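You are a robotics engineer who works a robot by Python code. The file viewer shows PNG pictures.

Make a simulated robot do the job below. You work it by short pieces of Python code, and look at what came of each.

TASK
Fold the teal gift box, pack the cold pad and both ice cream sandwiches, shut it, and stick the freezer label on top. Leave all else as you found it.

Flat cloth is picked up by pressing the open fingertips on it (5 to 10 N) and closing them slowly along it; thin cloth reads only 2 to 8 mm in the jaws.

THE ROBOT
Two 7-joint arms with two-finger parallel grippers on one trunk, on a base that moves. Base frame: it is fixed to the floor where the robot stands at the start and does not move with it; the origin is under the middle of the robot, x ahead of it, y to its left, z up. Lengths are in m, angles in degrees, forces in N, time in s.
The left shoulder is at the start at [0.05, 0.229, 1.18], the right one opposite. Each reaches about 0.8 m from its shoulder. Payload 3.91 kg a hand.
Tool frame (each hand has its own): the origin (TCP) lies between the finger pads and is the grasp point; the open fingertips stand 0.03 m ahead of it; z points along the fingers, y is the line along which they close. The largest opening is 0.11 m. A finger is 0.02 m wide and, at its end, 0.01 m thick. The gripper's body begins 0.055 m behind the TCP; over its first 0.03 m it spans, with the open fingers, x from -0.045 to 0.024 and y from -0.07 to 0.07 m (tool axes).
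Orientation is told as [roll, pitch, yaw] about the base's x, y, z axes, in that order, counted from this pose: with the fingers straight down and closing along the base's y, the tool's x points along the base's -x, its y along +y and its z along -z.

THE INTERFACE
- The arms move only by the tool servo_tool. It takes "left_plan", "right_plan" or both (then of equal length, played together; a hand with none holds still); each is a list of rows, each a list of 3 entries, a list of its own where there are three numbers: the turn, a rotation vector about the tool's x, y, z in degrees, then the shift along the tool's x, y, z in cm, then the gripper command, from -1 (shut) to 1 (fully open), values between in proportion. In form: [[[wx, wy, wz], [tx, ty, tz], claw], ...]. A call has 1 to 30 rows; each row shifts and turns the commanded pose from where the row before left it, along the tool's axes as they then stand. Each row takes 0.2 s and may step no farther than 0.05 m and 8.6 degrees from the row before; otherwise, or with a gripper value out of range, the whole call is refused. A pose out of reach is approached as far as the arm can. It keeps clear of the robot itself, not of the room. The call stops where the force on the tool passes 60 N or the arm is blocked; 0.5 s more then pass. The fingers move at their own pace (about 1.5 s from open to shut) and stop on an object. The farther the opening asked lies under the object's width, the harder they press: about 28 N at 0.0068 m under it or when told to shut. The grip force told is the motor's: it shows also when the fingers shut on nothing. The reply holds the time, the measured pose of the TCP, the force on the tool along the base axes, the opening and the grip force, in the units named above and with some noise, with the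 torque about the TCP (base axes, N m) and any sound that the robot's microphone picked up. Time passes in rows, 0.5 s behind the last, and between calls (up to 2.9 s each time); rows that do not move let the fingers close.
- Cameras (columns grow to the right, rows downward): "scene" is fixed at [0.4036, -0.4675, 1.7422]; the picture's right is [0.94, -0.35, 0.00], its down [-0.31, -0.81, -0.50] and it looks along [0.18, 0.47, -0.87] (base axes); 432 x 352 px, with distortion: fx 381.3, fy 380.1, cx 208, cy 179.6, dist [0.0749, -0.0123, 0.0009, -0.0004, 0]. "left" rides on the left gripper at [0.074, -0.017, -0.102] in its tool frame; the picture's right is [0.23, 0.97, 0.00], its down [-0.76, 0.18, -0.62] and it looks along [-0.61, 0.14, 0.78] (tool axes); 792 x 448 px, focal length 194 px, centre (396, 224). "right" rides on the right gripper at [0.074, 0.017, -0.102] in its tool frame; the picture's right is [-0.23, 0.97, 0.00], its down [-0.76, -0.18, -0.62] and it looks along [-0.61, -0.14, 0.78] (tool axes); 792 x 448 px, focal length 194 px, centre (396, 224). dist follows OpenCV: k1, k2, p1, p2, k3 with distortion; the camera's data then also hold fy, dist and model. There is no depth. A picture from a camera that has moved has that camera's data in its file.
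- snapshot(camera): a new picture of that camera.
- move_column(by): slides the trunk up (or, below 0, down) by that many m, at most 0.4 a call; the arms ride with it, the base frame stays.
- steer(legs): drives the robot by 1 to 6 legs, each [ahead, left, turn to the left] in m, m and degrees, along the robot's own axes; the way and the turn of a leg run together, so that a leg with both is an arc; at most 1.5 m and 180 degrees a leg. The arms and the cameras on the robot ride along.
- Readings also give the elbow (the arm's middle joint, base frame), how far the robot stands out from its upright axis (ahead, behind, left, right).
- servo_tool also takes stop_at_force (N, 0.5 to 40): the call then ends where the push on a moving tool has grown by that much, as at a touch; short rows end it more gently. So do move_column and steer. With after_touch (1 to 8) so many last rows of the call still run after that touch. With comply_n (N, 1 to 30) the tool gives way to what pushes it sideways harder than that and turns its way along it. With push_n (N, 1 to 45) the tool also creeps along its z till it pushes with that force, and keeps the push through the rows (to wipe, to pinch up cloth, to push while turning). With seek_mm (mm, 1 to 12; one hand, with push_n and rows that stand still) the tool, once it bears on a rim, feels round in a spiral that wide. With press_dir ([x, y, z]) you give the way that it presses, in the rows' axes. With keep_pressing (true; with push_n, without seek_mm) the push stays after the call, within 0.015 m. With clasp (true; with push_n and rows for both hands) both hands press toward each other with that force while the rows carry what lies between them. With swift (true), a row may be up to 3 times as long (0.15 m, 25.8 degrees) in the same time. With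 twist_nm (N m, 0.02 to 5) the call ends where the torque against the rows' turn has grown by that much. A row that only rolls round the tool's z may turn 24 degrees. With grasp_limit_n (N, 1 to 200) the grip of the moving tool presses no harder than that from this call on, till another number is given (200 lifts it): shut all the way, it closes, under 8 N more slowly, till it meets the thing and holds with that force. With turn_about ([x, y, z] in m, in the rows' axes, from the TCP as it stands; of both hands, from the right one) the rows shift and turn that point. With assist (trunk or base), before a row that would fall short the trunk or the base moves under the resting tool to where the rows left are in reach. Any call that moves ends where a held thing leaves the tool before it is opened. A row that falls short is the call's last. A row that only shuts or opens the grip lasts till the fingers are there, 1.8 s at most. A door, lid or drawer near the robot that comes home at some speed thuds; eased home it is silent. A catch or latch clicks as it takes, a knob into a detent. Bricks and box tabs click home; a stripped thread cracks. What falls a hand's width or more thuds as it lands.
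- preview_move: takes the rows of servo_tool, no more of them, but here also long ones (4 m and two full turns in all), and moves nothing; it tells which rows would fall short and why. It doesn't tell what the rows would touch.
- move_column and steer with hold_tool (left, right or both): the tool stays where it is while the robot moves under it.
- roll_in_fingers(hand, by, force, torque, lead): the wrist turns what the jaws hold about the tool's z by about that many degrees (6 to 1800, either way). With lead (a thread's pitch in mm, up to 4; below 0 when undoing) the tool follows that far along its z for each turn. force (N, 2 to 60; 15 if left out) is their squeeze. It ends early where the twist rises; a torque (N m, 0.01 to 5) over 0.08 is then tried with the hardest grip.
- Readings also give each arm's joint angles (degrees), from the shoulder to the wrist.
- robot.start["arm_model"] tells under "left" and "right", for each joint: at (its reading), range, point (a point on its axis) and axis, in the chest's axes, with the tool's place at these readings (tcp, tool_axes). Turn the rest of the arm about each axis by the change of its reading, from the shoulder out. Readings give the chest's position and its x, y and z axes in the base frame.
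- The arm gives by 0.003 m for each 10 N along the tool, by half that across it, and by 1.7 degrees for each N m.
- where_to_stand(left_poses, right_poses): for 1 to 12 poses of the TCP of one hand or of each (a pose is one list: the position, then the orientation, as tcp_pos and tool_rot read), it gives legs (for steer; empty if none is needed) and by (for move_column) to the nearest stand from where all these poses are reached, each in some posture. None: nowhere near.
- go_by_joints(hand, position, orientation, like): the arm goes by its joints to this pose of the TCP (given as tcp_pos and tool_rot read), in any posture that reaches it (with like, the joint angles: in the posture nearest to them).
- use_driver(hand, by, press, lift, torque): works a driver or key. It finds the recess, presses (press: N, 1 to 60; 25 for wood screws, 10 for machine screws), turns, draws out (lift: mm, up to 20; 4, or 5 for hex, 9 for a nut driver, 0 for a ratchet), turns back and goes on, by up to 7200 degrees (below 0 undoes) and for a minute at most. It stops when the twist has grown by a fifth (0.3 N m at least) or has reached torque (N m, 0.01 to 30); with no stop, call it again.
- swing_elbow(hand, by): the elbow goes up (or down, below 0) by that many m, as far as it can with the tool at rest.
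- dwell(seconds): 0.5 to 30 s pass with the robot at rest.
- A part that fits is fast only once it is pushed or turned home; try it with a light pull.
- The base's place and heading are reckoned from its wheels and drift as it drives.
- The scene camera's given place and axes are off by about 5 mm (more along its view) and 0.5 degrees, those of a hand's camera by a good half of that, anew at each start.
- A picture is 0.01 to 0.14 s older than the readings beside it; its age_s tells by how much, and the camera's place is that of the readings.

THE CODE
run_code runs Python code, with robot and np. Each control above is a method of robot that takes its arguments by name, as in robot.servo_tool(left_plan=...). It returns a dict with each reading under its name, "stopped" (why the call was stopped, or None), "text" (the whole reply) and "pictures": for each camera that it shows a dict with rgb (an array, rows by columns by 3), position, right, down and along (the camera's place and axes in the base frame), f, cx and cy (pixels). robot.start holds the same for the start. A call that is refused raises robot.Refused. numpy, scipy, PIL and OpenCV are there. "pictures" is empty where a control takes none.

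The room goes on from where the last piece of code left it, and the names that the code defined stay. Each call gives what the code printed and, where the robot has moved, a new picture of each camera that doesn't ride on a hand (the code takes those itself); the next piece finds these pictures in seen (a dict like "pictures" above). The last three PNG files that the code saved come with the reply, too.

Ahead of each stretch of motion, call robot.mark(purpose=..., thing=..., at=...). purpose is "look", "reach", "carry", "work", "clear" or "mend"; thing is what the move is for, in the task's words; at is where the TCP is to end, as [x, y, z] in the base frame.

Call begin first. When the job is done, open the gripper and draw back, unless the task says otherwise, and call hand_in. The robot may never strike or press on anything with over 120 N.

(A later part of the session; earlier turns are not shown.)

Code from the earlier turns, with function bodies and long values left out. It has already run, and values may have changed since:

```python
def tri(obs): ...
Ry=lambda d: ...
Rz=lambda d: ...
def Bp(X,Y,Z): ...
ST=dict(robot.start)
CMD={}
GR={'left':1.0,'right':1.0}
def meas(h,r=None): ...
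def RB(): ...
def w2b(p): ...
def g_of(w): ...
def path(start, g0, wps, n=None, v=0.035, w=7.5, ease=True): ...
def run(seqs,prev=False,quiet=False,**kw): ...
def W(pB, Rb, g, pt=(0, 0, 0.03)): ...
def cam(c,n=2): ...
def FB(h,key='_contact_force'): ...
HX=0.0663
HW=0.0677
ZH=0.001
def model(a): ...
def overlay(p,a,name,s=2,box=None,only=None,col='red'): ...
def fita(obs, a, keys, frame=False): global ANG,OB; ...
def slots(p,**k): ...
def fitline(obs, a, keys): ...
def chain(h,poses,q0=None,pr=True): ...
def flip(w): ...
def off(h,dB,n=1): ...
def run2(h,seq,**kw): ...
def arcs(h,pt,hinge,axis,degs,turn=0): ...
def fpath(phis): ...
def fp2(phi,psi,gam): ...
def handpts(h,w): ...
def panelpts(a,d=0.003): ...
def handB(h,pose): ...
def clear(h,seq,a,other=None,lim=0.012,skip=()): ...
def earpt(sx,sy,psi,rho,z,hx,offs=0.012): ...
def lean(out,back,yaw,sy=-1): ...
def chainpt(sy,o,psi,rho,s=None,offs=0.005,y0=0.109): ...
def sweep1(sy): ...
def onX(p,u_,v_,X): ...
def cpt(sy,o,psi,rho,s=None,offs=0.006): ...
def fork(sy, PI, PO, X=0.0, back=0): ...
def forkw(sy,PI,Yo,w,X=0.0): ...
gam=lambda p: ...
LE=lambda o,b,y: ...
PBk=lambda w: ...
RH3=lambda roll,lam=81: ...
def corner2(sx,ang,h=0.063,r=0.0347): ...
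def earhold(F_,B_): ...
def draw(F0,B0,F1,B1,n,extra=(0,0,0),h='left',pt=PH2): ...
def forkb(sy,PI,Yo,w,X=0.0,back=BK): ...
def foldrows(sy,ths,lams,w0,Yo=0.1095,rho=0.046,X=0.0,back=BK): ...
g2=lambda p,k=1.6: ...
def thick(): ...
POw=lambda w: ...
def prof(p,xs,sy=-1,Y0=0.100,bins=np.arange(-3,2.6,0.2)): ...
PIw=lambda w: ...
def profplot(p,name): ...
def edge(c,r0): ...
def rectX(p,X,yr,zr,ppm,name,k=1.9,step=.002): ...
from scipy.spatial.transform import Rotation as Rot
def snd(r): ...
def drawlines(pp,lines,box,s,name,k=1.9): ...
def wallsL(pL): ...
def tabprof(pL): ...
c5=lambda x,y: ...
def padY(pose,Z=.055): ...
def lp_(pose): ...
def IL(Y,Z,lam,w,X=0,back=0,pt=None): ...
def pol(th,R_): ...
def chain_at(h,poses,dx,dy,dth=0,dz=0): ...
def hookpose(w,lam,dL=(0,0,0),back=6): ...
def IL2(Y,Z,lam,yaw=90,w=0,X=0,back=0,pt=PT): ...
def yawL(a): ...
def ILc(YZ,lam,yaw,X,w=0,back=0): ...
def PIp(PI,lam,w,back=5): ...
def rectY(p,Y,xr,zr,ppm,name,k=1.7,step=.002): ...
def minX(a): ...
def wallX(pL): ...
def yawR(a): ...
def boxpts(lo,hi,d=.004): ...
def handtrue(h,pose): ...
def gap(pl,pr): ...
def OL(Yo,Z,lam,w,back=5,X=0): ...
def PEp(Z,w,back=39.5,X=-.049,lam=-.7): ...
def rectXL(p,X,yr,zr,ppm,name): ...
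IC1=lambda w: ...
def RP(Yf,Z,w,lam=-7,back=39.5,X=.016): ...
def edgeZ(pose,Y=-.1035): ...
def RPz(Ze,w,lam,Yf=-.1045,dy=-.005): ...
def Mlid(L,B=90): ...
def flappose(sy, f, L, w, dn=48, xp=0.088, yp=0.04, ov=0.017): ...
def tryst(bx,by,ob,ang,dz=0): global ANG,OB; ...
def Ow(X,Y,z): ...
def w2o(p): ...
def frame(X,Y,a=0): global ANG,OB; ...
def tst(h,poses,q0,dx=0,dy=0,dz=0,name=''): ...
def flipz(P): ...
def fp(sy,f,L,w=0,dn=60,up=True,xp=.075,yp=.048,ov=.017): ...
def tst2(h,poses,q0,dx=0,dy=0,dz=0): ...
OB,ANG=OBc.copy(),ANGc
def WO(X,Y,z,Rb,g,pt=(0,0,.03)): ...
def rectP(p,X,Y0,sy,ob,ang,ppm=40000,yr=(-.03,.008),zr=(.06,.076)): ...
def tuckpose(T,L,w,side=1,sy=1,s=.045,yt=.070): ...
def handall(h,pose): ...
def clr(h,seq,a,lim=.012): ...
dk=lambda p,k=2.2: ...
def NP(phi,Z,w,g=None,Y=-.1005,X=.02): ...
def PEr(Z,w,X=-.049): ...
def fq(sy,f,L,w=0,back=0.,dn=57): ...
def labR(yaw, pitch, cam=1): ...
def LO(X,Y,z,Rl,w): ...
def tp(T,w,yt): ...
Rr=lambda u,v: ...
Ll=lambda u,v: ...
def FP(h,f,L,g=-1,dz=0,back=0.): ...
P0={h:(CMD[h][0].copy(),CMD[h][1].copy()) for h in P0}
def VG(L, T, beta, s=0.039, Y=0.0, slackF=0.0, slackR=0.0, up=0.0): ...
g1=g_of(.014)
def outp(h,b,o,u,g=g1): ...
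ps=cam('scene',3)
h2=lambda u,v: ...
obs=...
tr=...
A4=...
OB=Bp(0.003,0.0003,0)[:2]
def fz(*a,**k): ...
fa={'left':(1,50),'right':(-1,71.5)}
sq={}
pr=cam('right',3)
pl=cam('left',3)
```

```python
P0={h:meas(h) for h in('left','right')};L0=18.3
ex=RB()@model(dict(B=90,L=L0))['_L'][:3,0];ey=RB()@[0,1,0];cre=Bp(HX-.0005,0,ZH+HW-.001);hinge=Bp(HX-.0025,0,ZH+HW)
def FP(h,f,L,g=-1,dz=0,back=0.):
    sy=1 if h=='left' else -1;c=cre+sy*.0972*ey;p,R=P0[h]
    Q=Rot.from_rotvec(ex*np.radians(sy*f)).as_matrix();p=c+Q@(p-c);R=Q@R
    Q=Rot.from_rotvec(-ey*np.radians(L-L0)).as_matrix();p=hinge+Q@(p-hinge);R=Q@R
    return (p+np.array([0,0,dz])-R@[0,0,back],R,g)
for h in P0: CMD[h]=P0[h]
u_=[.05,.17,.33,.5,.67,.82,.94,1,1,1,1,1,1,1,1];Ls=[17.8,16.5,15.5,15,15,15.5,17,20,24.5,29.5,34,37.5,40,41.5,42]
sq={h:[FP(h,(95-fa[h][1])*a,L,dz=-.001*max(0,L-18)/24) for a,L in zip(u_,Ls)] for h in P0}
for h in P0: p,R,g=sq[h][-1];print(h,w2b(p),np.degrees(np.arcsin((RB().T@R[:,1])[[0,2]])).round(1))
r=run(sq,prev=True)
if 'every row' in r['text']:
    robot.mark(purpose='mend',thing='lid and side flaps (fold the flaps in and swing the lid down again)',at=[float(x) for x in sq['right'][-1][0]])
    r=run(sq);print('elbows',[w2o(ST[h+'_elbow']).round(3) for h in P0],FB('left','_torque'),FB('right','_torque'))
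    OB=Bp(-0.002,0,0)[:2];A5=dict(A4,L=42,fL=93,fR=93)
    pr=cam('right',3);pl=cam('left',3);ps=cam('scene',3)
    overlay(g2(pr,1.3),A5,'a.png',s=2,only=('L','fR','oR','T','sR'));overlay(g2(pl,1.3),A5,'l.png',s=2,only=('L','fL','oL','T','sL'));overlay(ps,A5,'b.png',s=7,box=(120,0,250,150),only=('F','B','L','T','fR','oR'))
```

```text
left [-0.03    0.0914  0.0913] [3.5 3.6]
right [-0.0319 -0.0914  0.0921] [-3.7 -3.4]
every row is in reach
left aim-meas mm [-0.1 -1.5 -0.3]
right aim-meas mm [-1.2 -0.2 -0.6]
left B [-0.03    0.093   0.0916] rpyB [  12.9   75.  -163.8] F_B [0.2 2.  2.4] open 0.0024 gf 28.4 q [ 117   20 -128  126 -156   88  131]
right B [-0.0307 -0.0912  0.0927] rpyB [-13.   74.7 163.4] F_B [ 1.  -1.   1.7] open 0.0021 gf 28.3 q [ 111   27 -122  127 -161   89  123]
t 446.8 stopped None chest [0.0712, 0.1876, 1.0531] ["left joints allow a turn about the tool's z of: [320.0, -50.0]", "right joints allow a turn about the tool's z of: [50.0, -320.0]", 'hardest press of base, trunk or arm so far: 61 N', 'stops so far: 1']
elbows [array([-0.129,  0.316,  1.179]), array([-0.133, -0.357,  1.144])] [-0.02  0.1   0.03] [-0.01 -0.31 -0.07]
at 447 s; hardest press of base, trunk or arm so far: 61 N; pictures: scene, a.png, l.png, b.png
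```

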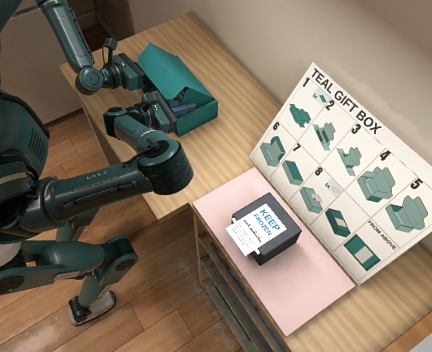

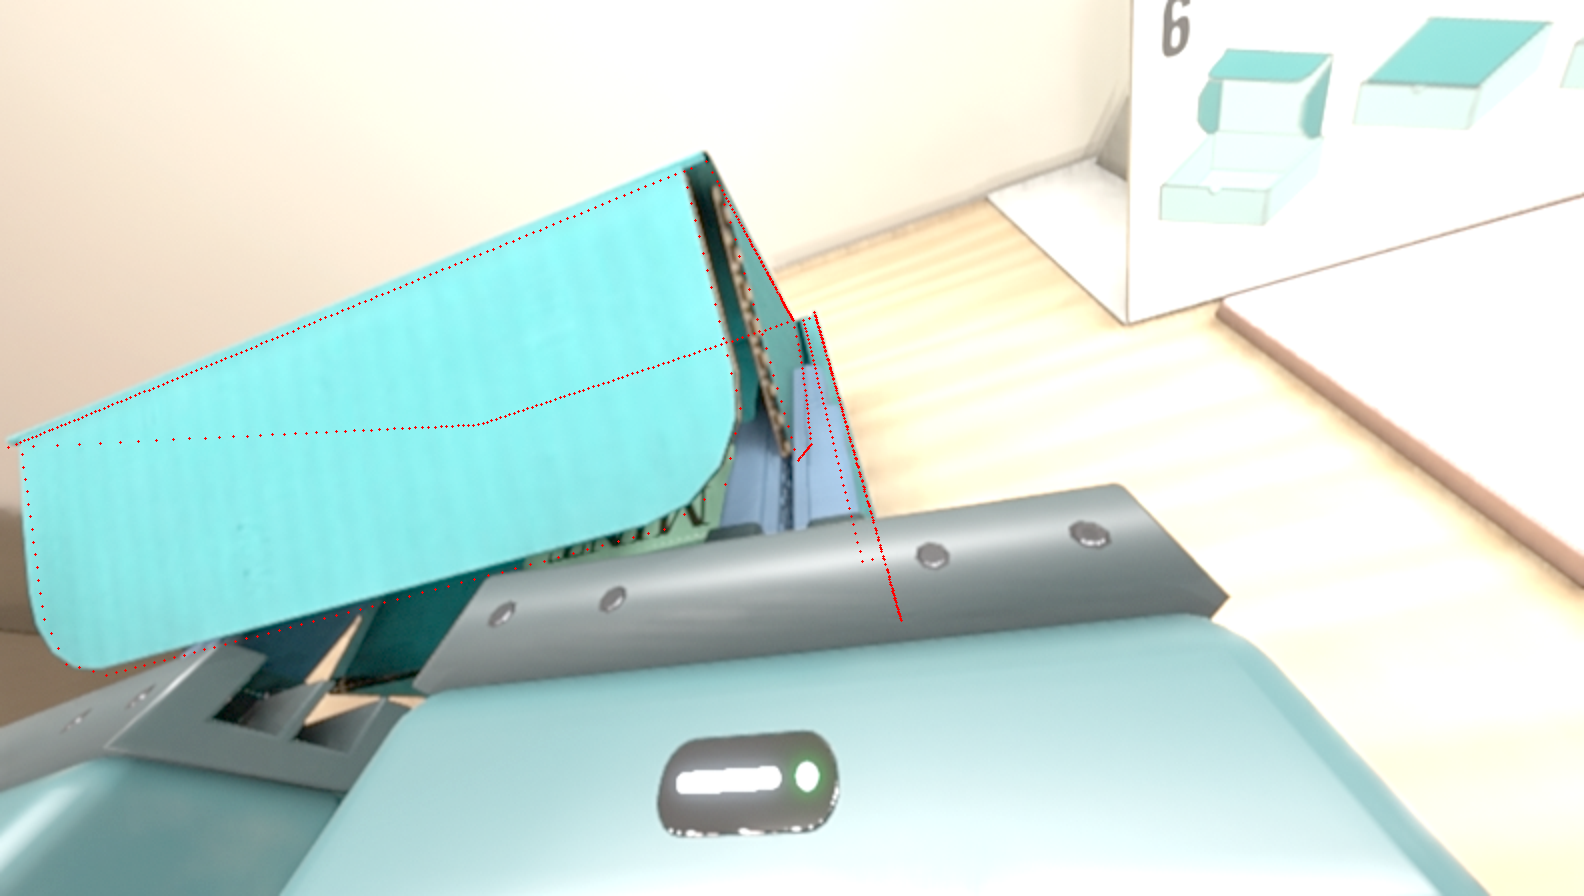

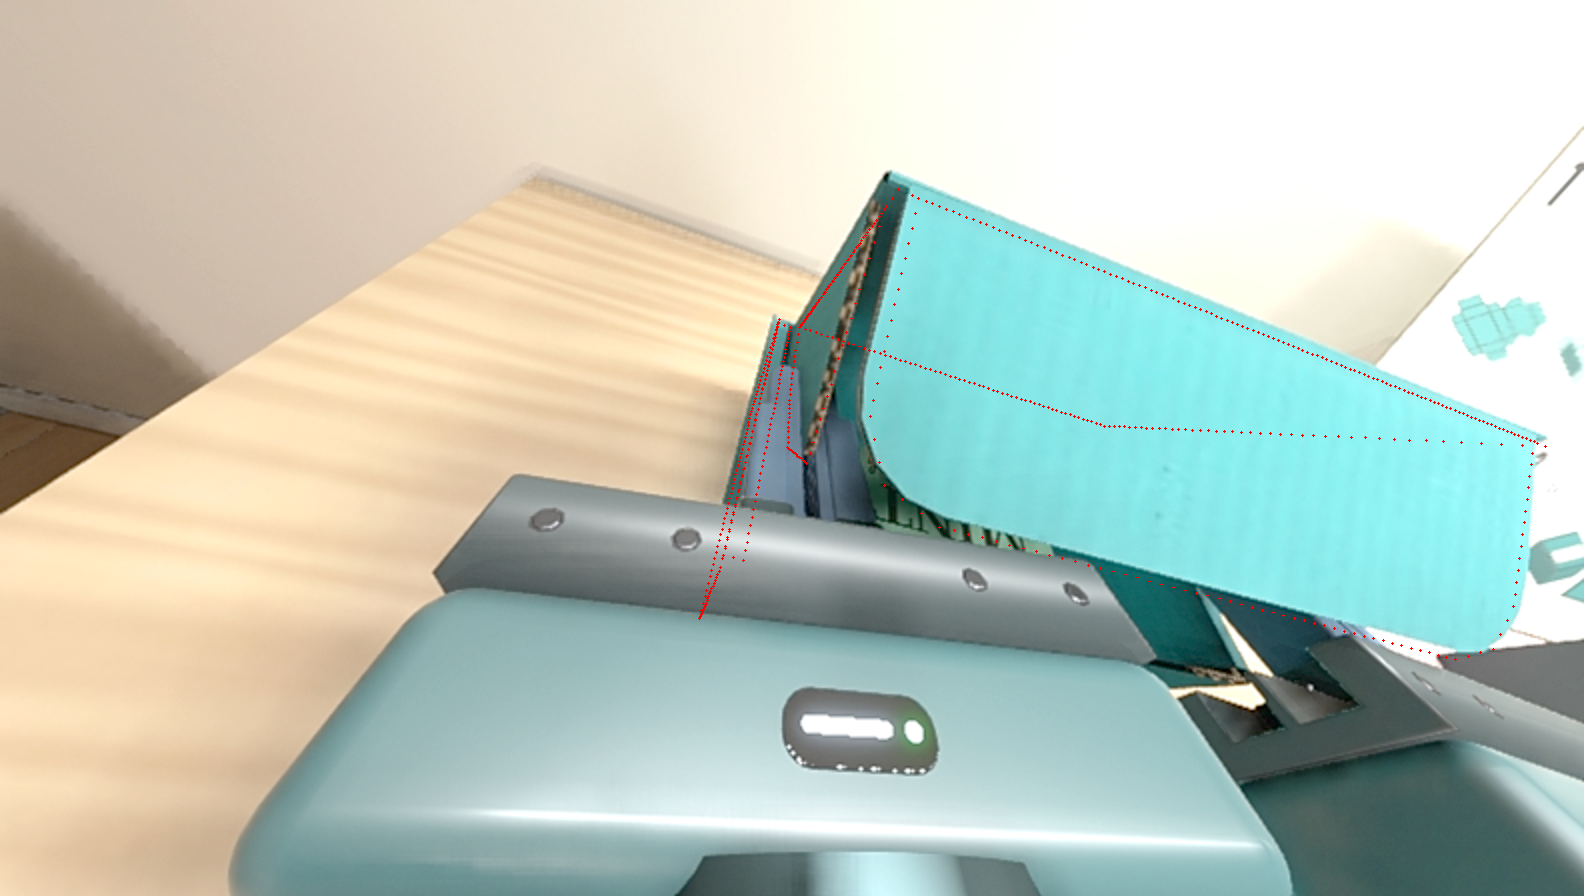

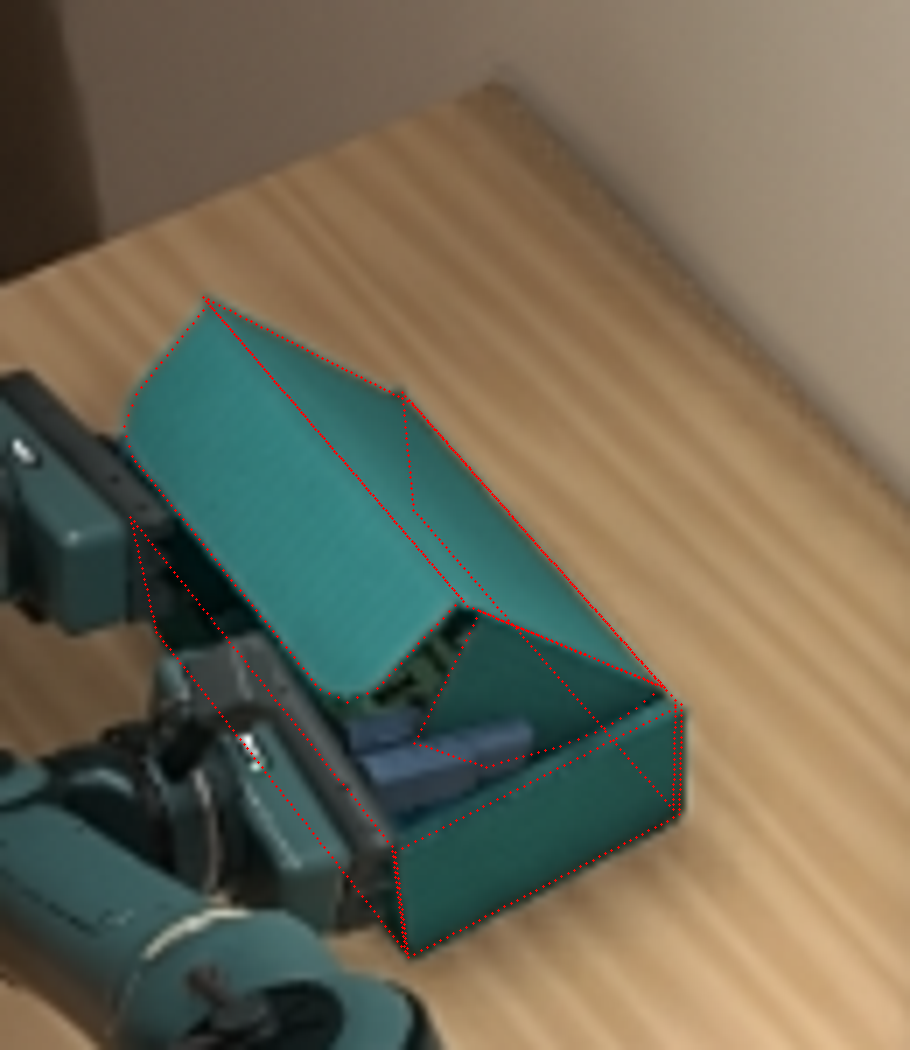

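```python
A5.update(L=41,T=82,fL=88)
Pm={h:meas(h) for h in P0};ex_=RB()@[1,0,0]
s1=[outp('left',0,.003,.001),outp('left',.004,.003,.002),outp('left',.018,.003,.005),outp('left',.036,.004,.009),outp('left',.05,.008,.012)]
wl=[W((-.056,.13,.105),lean(6,66,178,1),g_of(.02)),W((-.062,.15,.16),lean(8,40,150,1),g_of(.045)),W((-.04,.065,.20),Ry(-12)@Rz(100),g_of(.07)),VG(41,82,8,Y=.012,slackF=.012,slackR=.012,up=.03),VG(41,82,8,Y=.012,slackF=.008,slackR=.008,up=.002)]
sl=s1+path(s1[-1][:2],g1,wl,v=.03);print(len(sl))
clr('left',sl[2:],A5,.010);print([gap(a,(*Pm['right'],-1)) for a in sl[::2]],[gap(VG(*x,Y=.012),(*Pm['right'],-1)) for x in((41,82,8),(43,95,12))])
r=run({'left':sl},prev=True)
```

```text
25
0 [-0.017  0.097  0.089] ['f+1-fL 7', 'f-1-fL 5', 'f-1-oL 10', 'f-1-sL 10']
1 [-0.035  0.098  0.093] ['f+1-fL 6', 'f-1-fL 7']
2 [-0.049  0.102  0.096] ['f+1-fL 3']
3 [-0.051  0.11   0.098] ['f+1-fL 3']
4 [-0.055  0.126  0.102] []
5 [-0.056  0.134  0.11 ] []
6 [-0.057  0.14   0.121] []
7 [-0.058  0.144  0.134] []
8 [-0.059  0.148  0.146] []
9 [-0.061  0.15   0.156] []
10 [-0.062  0.15   0.163] []
11 [-0.062  0.146  0.17 ] []
12 [-0.061  0.14   0.176] []
13 [-0.059  0.132  0.183] []
14 [-0.056  0.121  0.188] []
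15 [-0.052  0.109  0.193] []
16 [-0.048  0.096  0.197] []
17 [-0.044  0.081  0.199] []
18 [-0.04   0.066  0.2  ] []
19 [-0.037  0.038  0.195] []
20 [-0.033  0.013  0.181] []
21 [-0.03   0.012  0.163] []
22 [-0.029  0.012  0.152] ['f+1-T 7', 'f-1-L 9']
[0.0621, 0.0629, 0.0695, 0.1006, 0.1291, 0.1474, 0.151, 0.1455, 0.1326, 0.116, 0.0985, 0.053, 0.04] [0.0412, 0.0405]
every row is in reach
at 447 s; hardest press of base, trunk or arm so far: 61 N; pictures: scene
```

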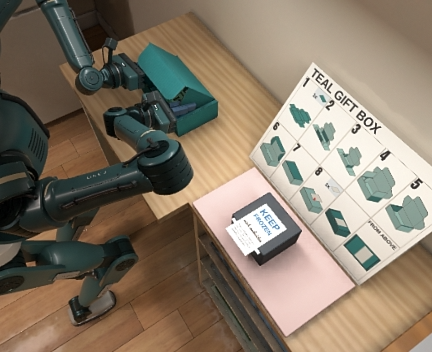

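```python
s1=[outp('left',0,.003,.001),outp('left',.005,.003,.002),outp('left',.02,.003,.005),outp('left',.04,.003,.008),outp('left',.056,.007,.010)]
wl[0]=W((-.060,.13,.103),lean(6,66,178,1),g_of(.02))
sl=s1+path(s1[-1][:2],g1,wl[:-1],v=.03)
r=run({'left':sl},prev=True)
if 'every row' in r['text']:
    robot.mark(purpose='reach',thing='front crease of the lid (lid and tuck flap)',at=[float(x) for x in wl[-1][0]])
    r=run({'left':sl});print('elbows',[w2o(ST[h+'_elbow']).round(3) for h in P0],FB('right'),FB('right','_torque'))
    pr=cam('right',3);pl=cam('left',3);ps=cam('scene',3)
    overlay(g2(pr,1.2),A5,'a.png',s=2,only=('L','fR','oR','T','sR'));overlay(g2(pl,1.2),A5,'l.png',s=2,only=('L','F','T','oR'));overlay(ps,A5,'b.png',s=7,box=(120,0,250,150),only=('F','B','L','T','fR','oR'))
```

```text
every row is in reach
left aim-meas mm [-0.6  0.  -1.4]
left B [-0.0364  0.012   0.2106] rpyB [-8.2 -0.5 89.9] F_B [ 0.8 -0.2 -0.8] open 0.0715 gf 0.0 q [ 127    8 -108   73  -59   88  -30]
t 452.2 stopped None chest [0.0712, 0.1876, 1.0536] ["left joints allow a turn about the tool's z of: [140.0, -220.0]", 'hardest press of base, trunk or arm so far: 61 N', 'stops so far: 1']
elbows [array([-0.153,  0.249,  1.236]), array([-0.133, -0.357,  1.144])] [-0.65 -0.16  2.2 ] [-0.04 -0.06 -0.01]
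at 452 s; hardest press of base, trunk or arm so far: 61 N; pictures: scene, a.png, l.png, b.png
```

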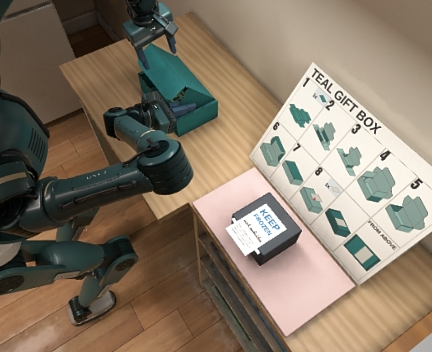

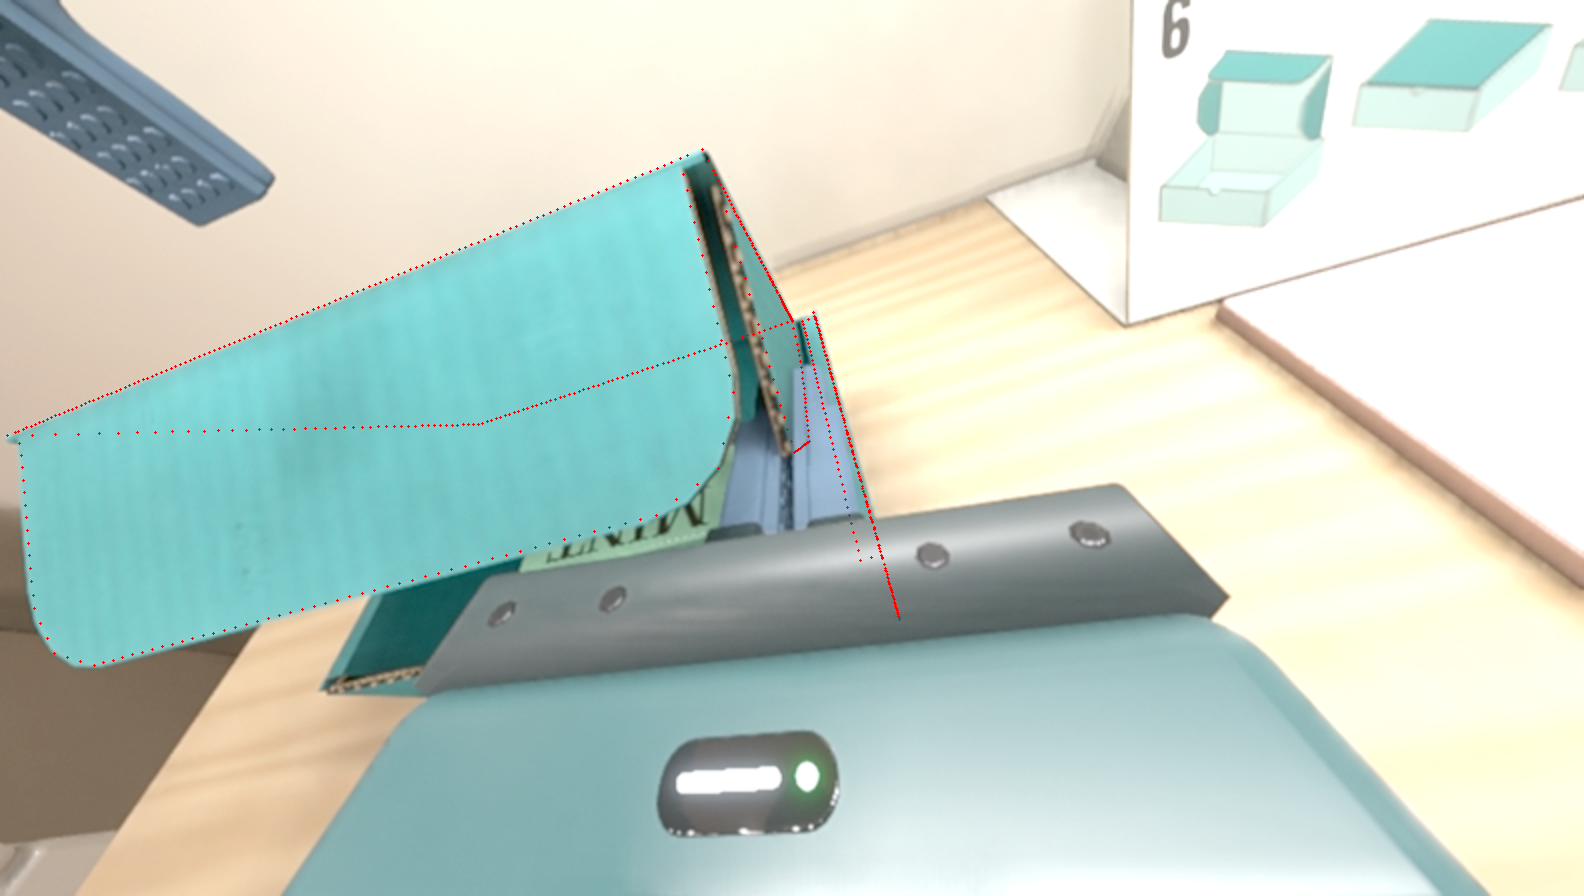

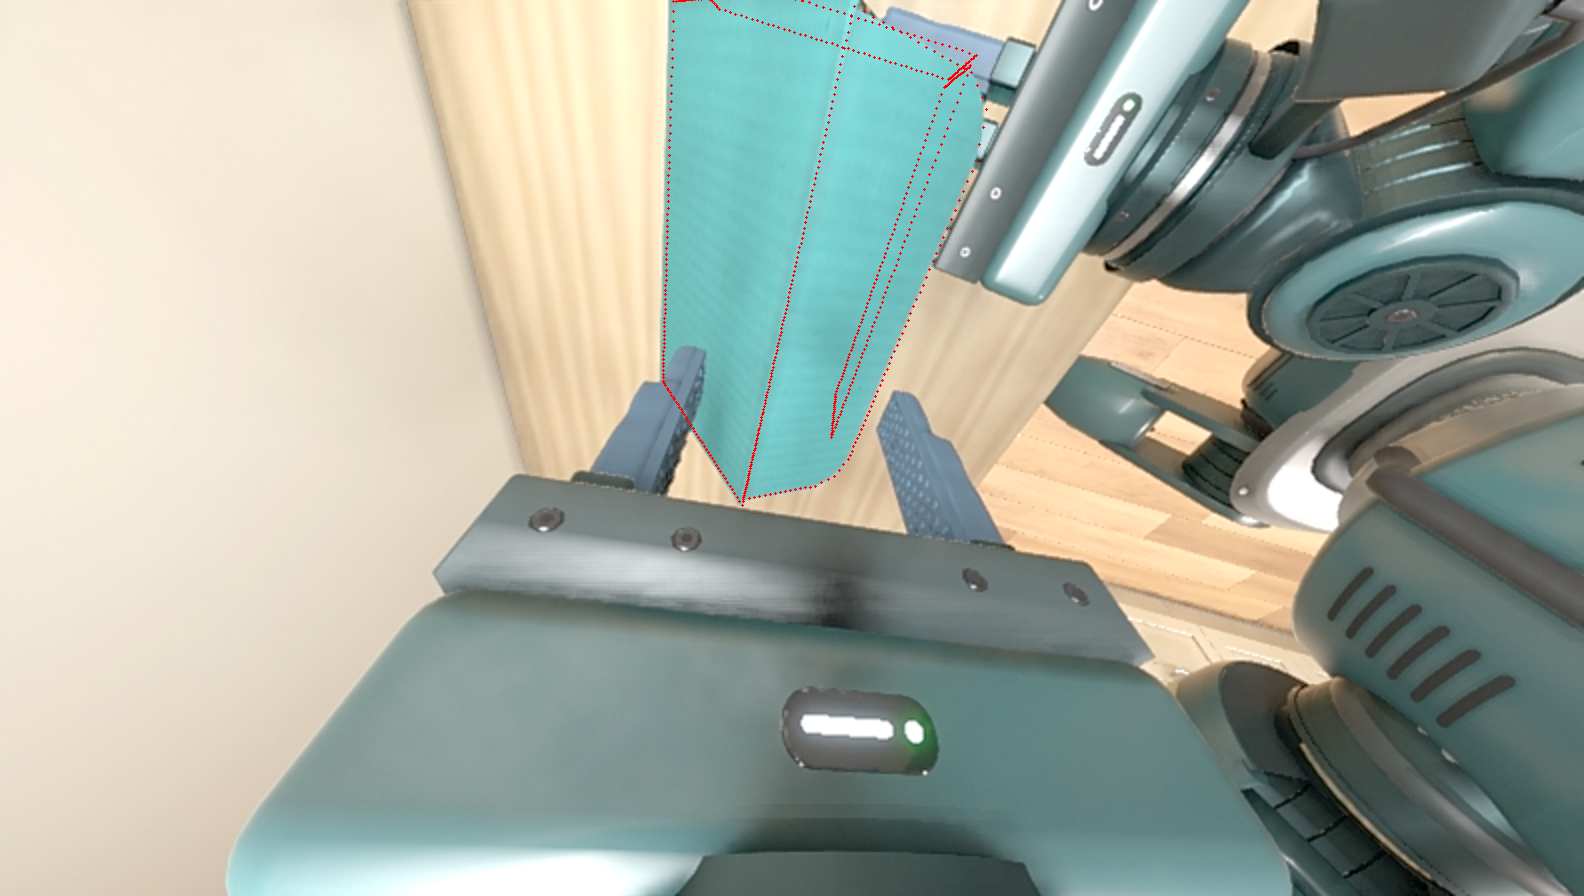

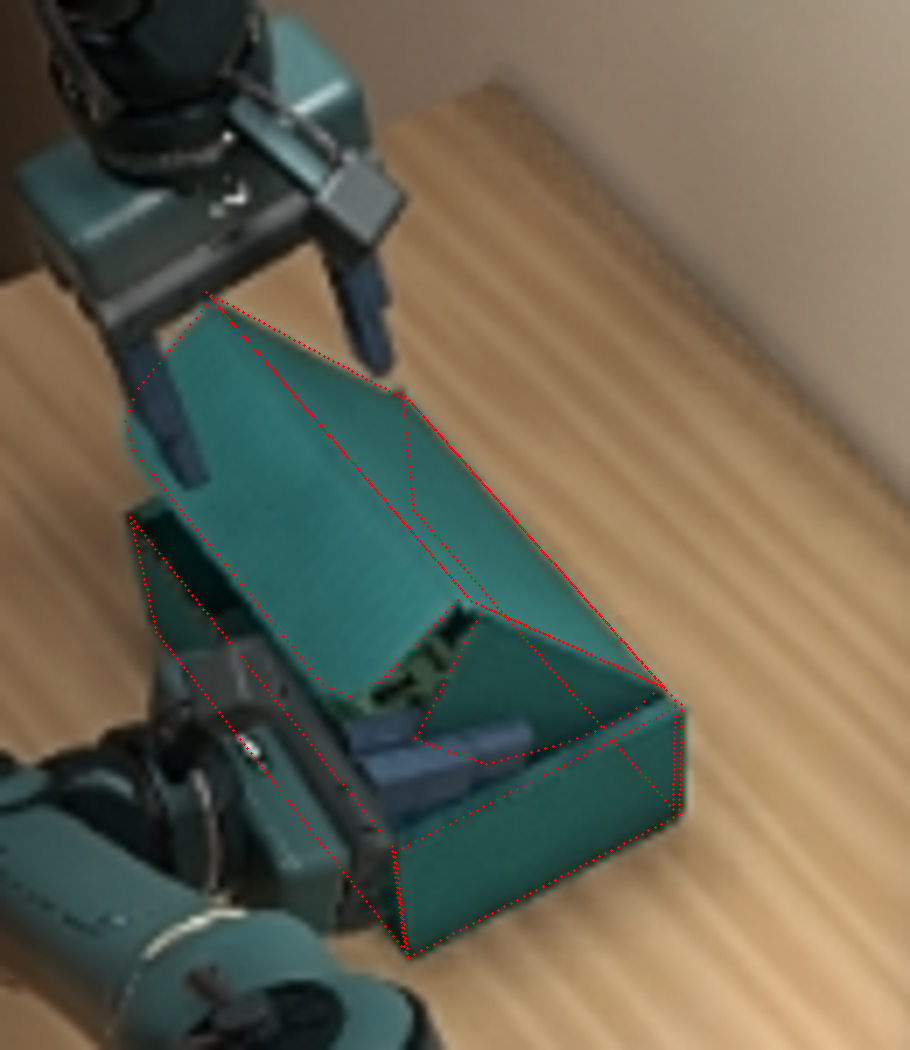

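```python
Yv=.008
Pa=VG(41.8,85,8,Y=Yv)
sl=path(CMD['left'],GR['left'],[VG(41,82,8,Y=Yv,slackF=.005,slackR=.005,up=.005),Pa],n=7,v=.012)
robot.mark(purpose='reach',thing='front crease of the lid (lid and tuck flap)',at=[float(x) for x in Pa[0]])
r=run({'left':sl});print(FB('right'),FB('left','_torque'))
Pm['right']=meas('right');CMD['right']=Pm['right']
s1=[outp('right',0,.003,.001),outp('right',.005,.004,.002),outp('right',.02,.004,.004),outp('right',.04,.004,.006),outp('right',.055,.008,.007)]
wr=[W((-.057,-.13,.097),Rz(2)@lean(0,68,-180),g_of(.016)),W((-.04,-.168,.108),Rz(25)@lean(0,52,-180),g_of(.025)),W((-.05,-.18,.10),Rz(75)@lean(0,57,-180),g_of(.03))]
sr=s1+path(s1[-1][:2],g1,wr,v=.03)
clr('right',sr[1:12],dict(A5,T=86,L=42,fR=88),.009);print([gap(Pa,b) for b in sr[::3]])
r=run({'right':sr},prev=True)
pr=cam('right',3);pl=cam('left',3);A5.update(L=41.8,T=85)
overlay(g2(pr,1.2),A5,'a.png',s=1.5,only=('L','fR','oR','T','sR'));overlay(g2(pl,1.2),A5,'l.png',s=1.5,only=('L','F','T','oR'))
```

```text
left aim-meas mm [-0.2 -0.8  0.3]
left B [-0.0322  0.0088  0.1759] rpyB [-8.2 -0.4 89.8] F_B [0.  0.5 0.4] open 0.0484 gf 0.3 q [ 125    8 -109   75  -61   84  -29]
t 454.4 stopped None chest [0.0712, 0.1876, 1.0536] ["left joints allow a turn about the tool's z of: [140.0, -220.0]", 'hardest press of base, trunk or arm so far: 61 N', 'stops so far: 1']
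[-0.02 -0.1   2.3 ] [-0.01  0.   -0.01]
0 [-0.005 -0.097  0.087] ['f+1-fR 4', 'f+1-oR 7', 'f+1-sR 7', 'f+1-iR 8', 'f-1-T 6', 'f-1-fR 7']
1 [-0.02  -0.097  0.089] ['f+1-fR 5', 'f-1-fR 7']
2 [-0.04  -0.097  0.091] ['f+1-fR 6', 'f-1-fR 8']
3 [-0.055 -0.101  0.092] ['f-1-fR 8']
4 [-0.056 -0.109  0.093] ['f-1-fR 7']
5 [-0.057 -0.125  0.096] []
6 [-0.055 -0.139  0.1  ] []
7 [-0.049 -0.151  0.104] []
8 [-0.043 -0.161  0.107] []
9 [-0.04  -0.167  0.108] []
10 [-0.04  -0.171  0.108] []
[0.0397, 0.0596, 0.09, 0.0901, 0.1075, 0.1279, 0.1367]
every row is in reach
at 454 s; hardest press of base, trunk or arm so far: 61 N; pictures: scene, a.png, l.png
```

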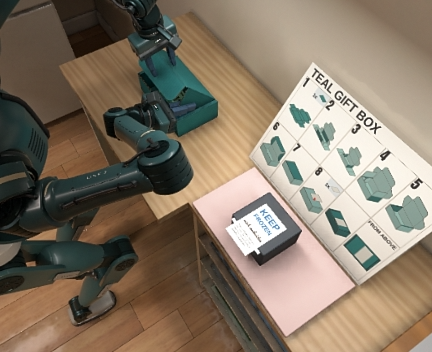

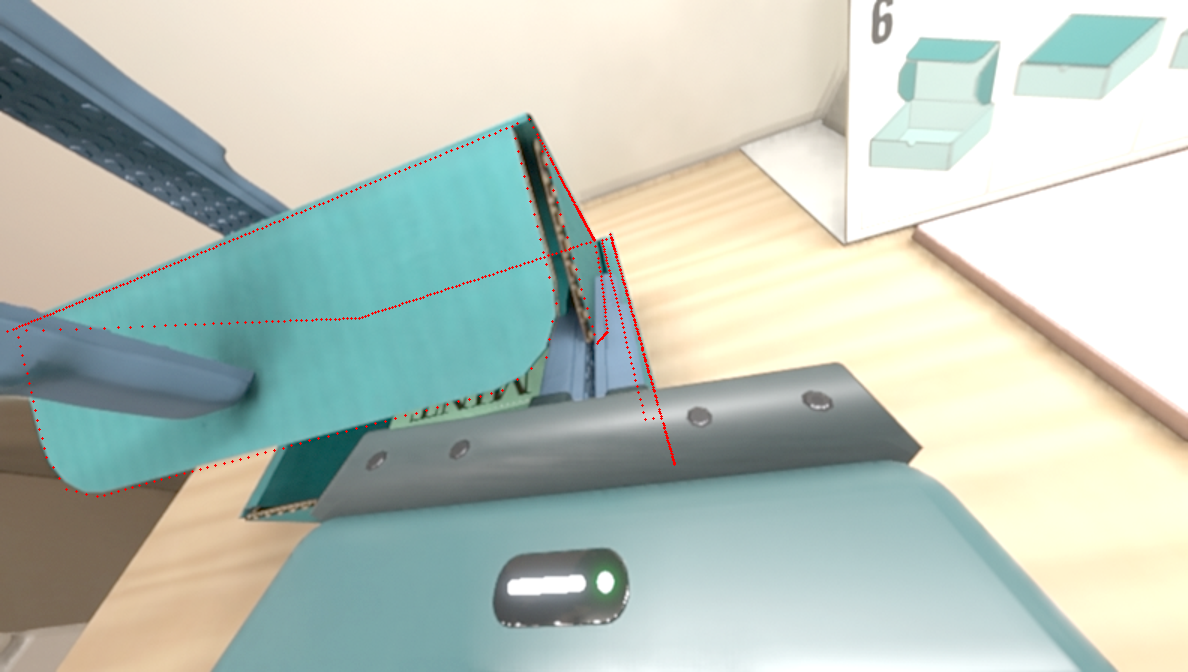

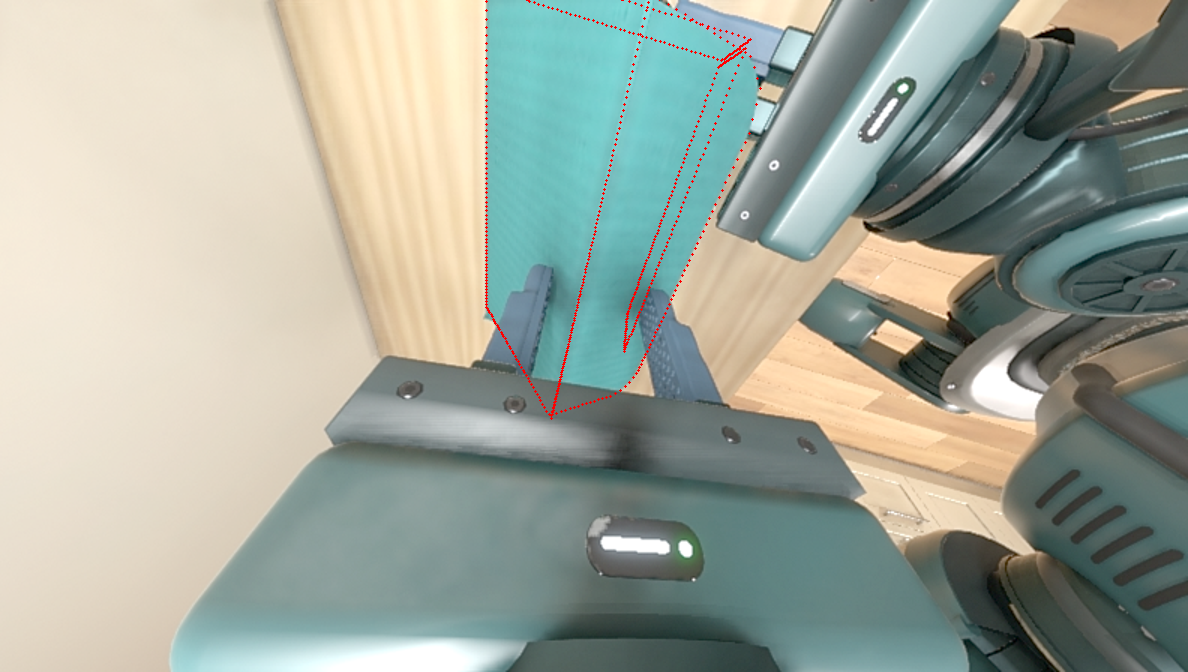

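```python
robot.mark(purpose='clear',thing='right side flap of the lid',at=[float(x) for x in sr[-1][0]])
r=run({'right':sr});print('elbows',[w2o(ST[h+'_elbow']).round(3) for h in P0],FB('left'),FB('left','_torque'))
pr=cam('right',4);pl=cam('left',3);ps=cam('scene',3);A5.update(fR=88)
overlay(g2(pr,1.2),A5,'a.png',s=4,box=(260,0,560,260),only=('L','fR','oR','T','F'));overlay(g2(pl,1.2),A5,'l.png',s=1.5,only=('L','F','T','oR'));overlay(ps,A5,'b.png',s=7,box=(120,0,250,150),only=('F','B','L','T','fR','oR'))
```

```text
right aim-meas mm [ 0.8 -1.2  0. ]
right B [-0.0574 -0.2031  0.1163] rpyB [  -1.3   57.2 -106. ] F_B [ 0.2 -0.3  0.4] open 0.0298 gf 0.1 q [ 106   69 -106  103  -37   51  -61]
t 458.5 stopped None chest [0.0712, 0.1892, 1.0553] ["right joints allow a turn about the tool's z of: [250.0, -120.0]", 'hardest press of base, trunk or arm so far: 61 N', 'stops so far: 1']
elbows [array([-0.145,  0.251,  1.23 ]), array([-0.276, -0.514,  1.088])] [ 0.1  -0.02  1.2 ] [-0.01 -0.03  0.01]
at 458 s; hardest press of base, trunk or arm so far: 61 N; pictures: scene, a.png, l.png, b.png
```

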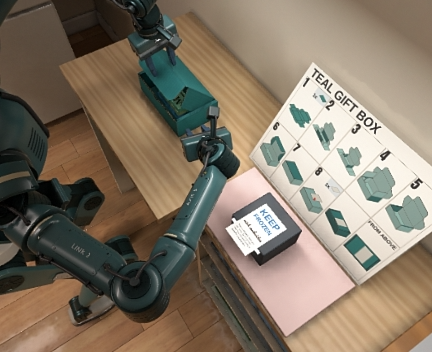

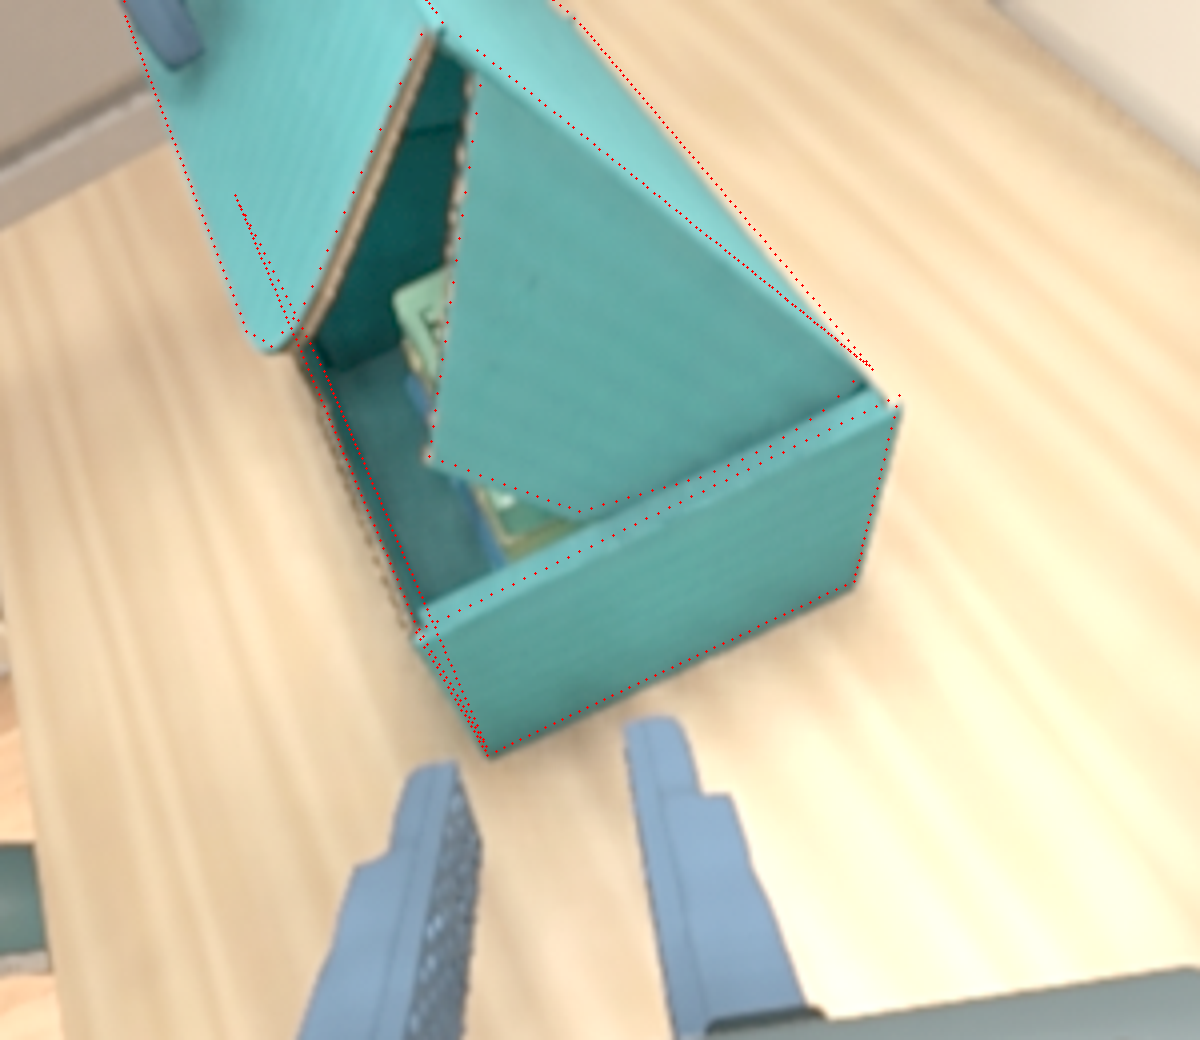

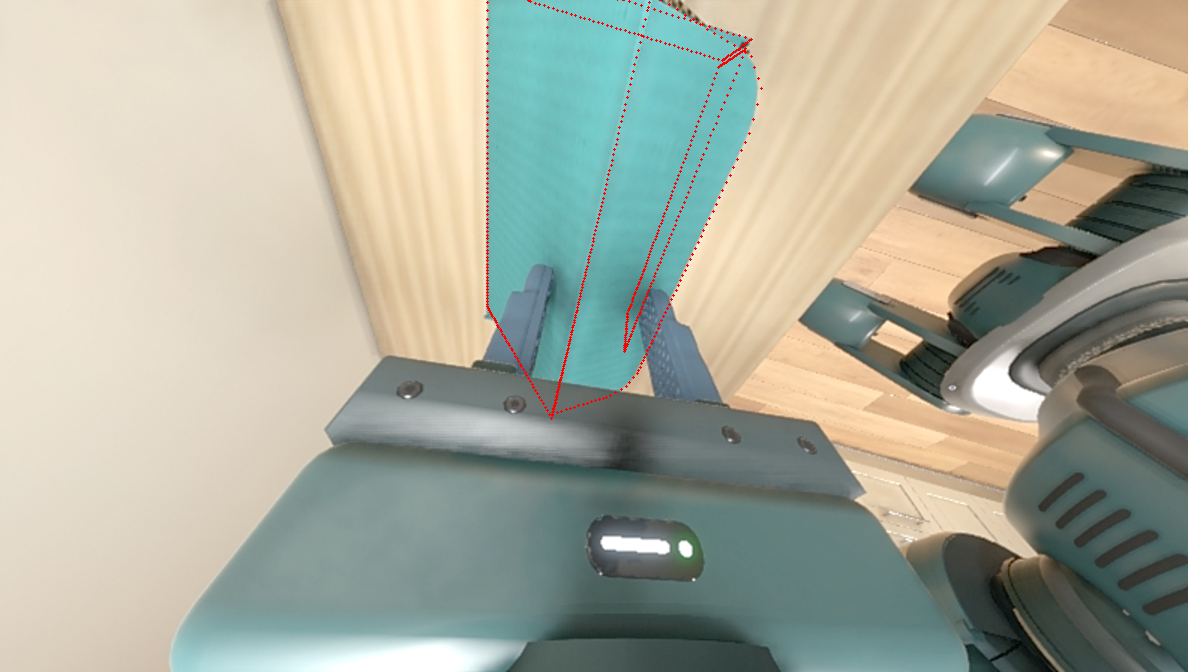

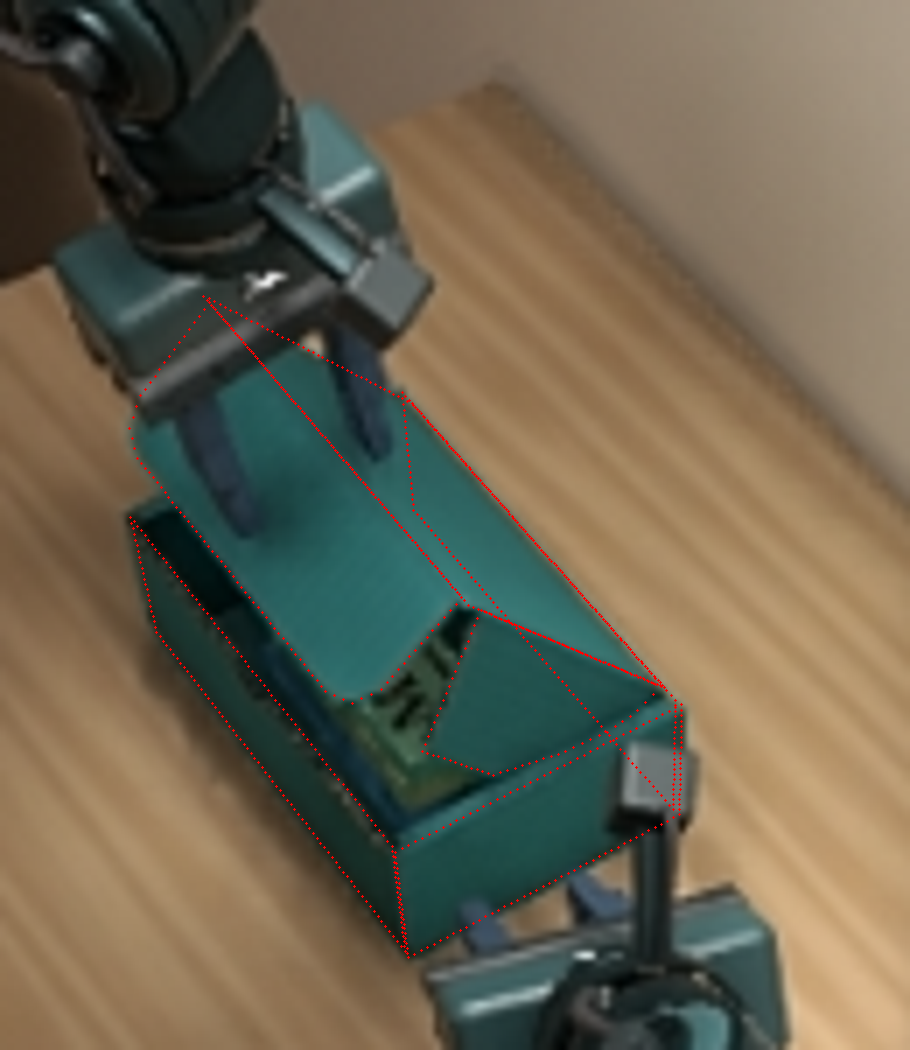

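```python
from scipy.optimize import brentq
def VW(L,T,w,s=.039):
    def f(b): VG(L,T,b,s);return VG.info[2]-w
    b=brentq(f,0,50);P=VG(L,T,b,s,Y=Yv);return P,b
kf=[(42.3,88,.0478),(43.2,93,.0467),(44.5,98,.0455),(46.3,103,.0443),(48.7,107.5,.0432),(51.4,111,.0422),(54,113.3,.0415),(56,114.4,.0415),(57,115,.0415)]
wq=[.0484,.0484,.045,.045,.045,.0415,.0415,.0415,.0415];sl=[]
for (L,T,w),q_ in zip(kf,wq):
    P,b=VW(L,T,w);sl.append((P[0],P[1],g_of(q_) if q_<.048 else GR['left']));print(L,T,round(b,1),VG.info)
r=run({'left':sl},prev=True)
if 'every row' in r['text']:
    robot.mark(purpose='work',thing='lid of the teal gift box (tuck its flap in and shut it)',at=[float(x) for x in sl[-1][0]])
    r=run({'left':sl});print('elbows',[w2o(ST[h+'_elbow']).round(3) for h in P0],FB('left','_torque'))
    pr=cam('right',4);pl=cam('left',3);A6=dict(A5,L=57,T=115)
    overlay(g2(pr,1.2),A6,'a.png',s=4,box=(260,0,560,260),only=('L','fR','oR','T','F'));overlay(g2(pl,1.2),A6,'l.png',s=1.5,only=('L','F','T','oR'))
```

```text
42.3 88 10.1 (array([-0.0516,  0.1404]), array([-0.0045,  0.1488]), np.float64(0.0478), 0.107)
43.2 93 13.4 (array([-0.0504,  0.136 ]), array([-0.005 ,  0.1468]), np.float64(0.0467), 0.106)
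44.5 98 16.9 (array([-0.0494,  0.131 ]), array([-0.0058,  0.1442]), np.float64(0.0455), 0.104)
46.3 103 20.5 (array([-0.0485,  0.1254]), array([-0.0071,  0.1409]), np.float64(0.0443), 0.103)
48.7 107.5 23.8 (array([-0.0481,  0.1191]), array([-0.0086,  0.1365]), np.float64(0.0432), 0.101)
51.4 111 27.1 (array([-0.0481,  0.1128]), array([-0.0106,  0.132 ]), np.float64(0.0422), 0.1)
54 113.3 30.0 (array([-0.0485,  0.1071]), array([-0.0126,  0.1279]), np.float64(0.0415), 0.099)
56 114.4 31.1 (array([-0.049 ,  0.1029]), array([-0.0135,  0.1243]), np.float64(0.0415), 0.097)
57 115 31.6 (array([-0.0492,  0.1008]), array([-0.0139,  0.1226]), np.float64(0.0415), 0.097)
every row is in reach
left aim-meas mm [ 0.1 -0.5 -0.6]
left B [-0.0474  0.0085  0.1378] rpyB [-32.   -0.1  90.1] F_B [-1.5 -0.4  4.3] open 0.0421 gf 1.6 q [ 132   11 -117  102  -85   64   -2]
t 460.6 stopped None chest [0.0709, 0.1891, 1.0552] ["left joints allow a turn about the tool's z of: [170.0, -190.0]", 'hardest press of base, trunk or arm so far: 61 N', 'stops so far: 1']
elbows [array([-0.168,  0.267,  1.253]), array([-0.276, -0.514,  1.088])] [-0.04  0.02 -0.06]
at 461 s; hardest press of base, trunk or arm so far: 61 N; pictures: scene, a.png, l.png
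```

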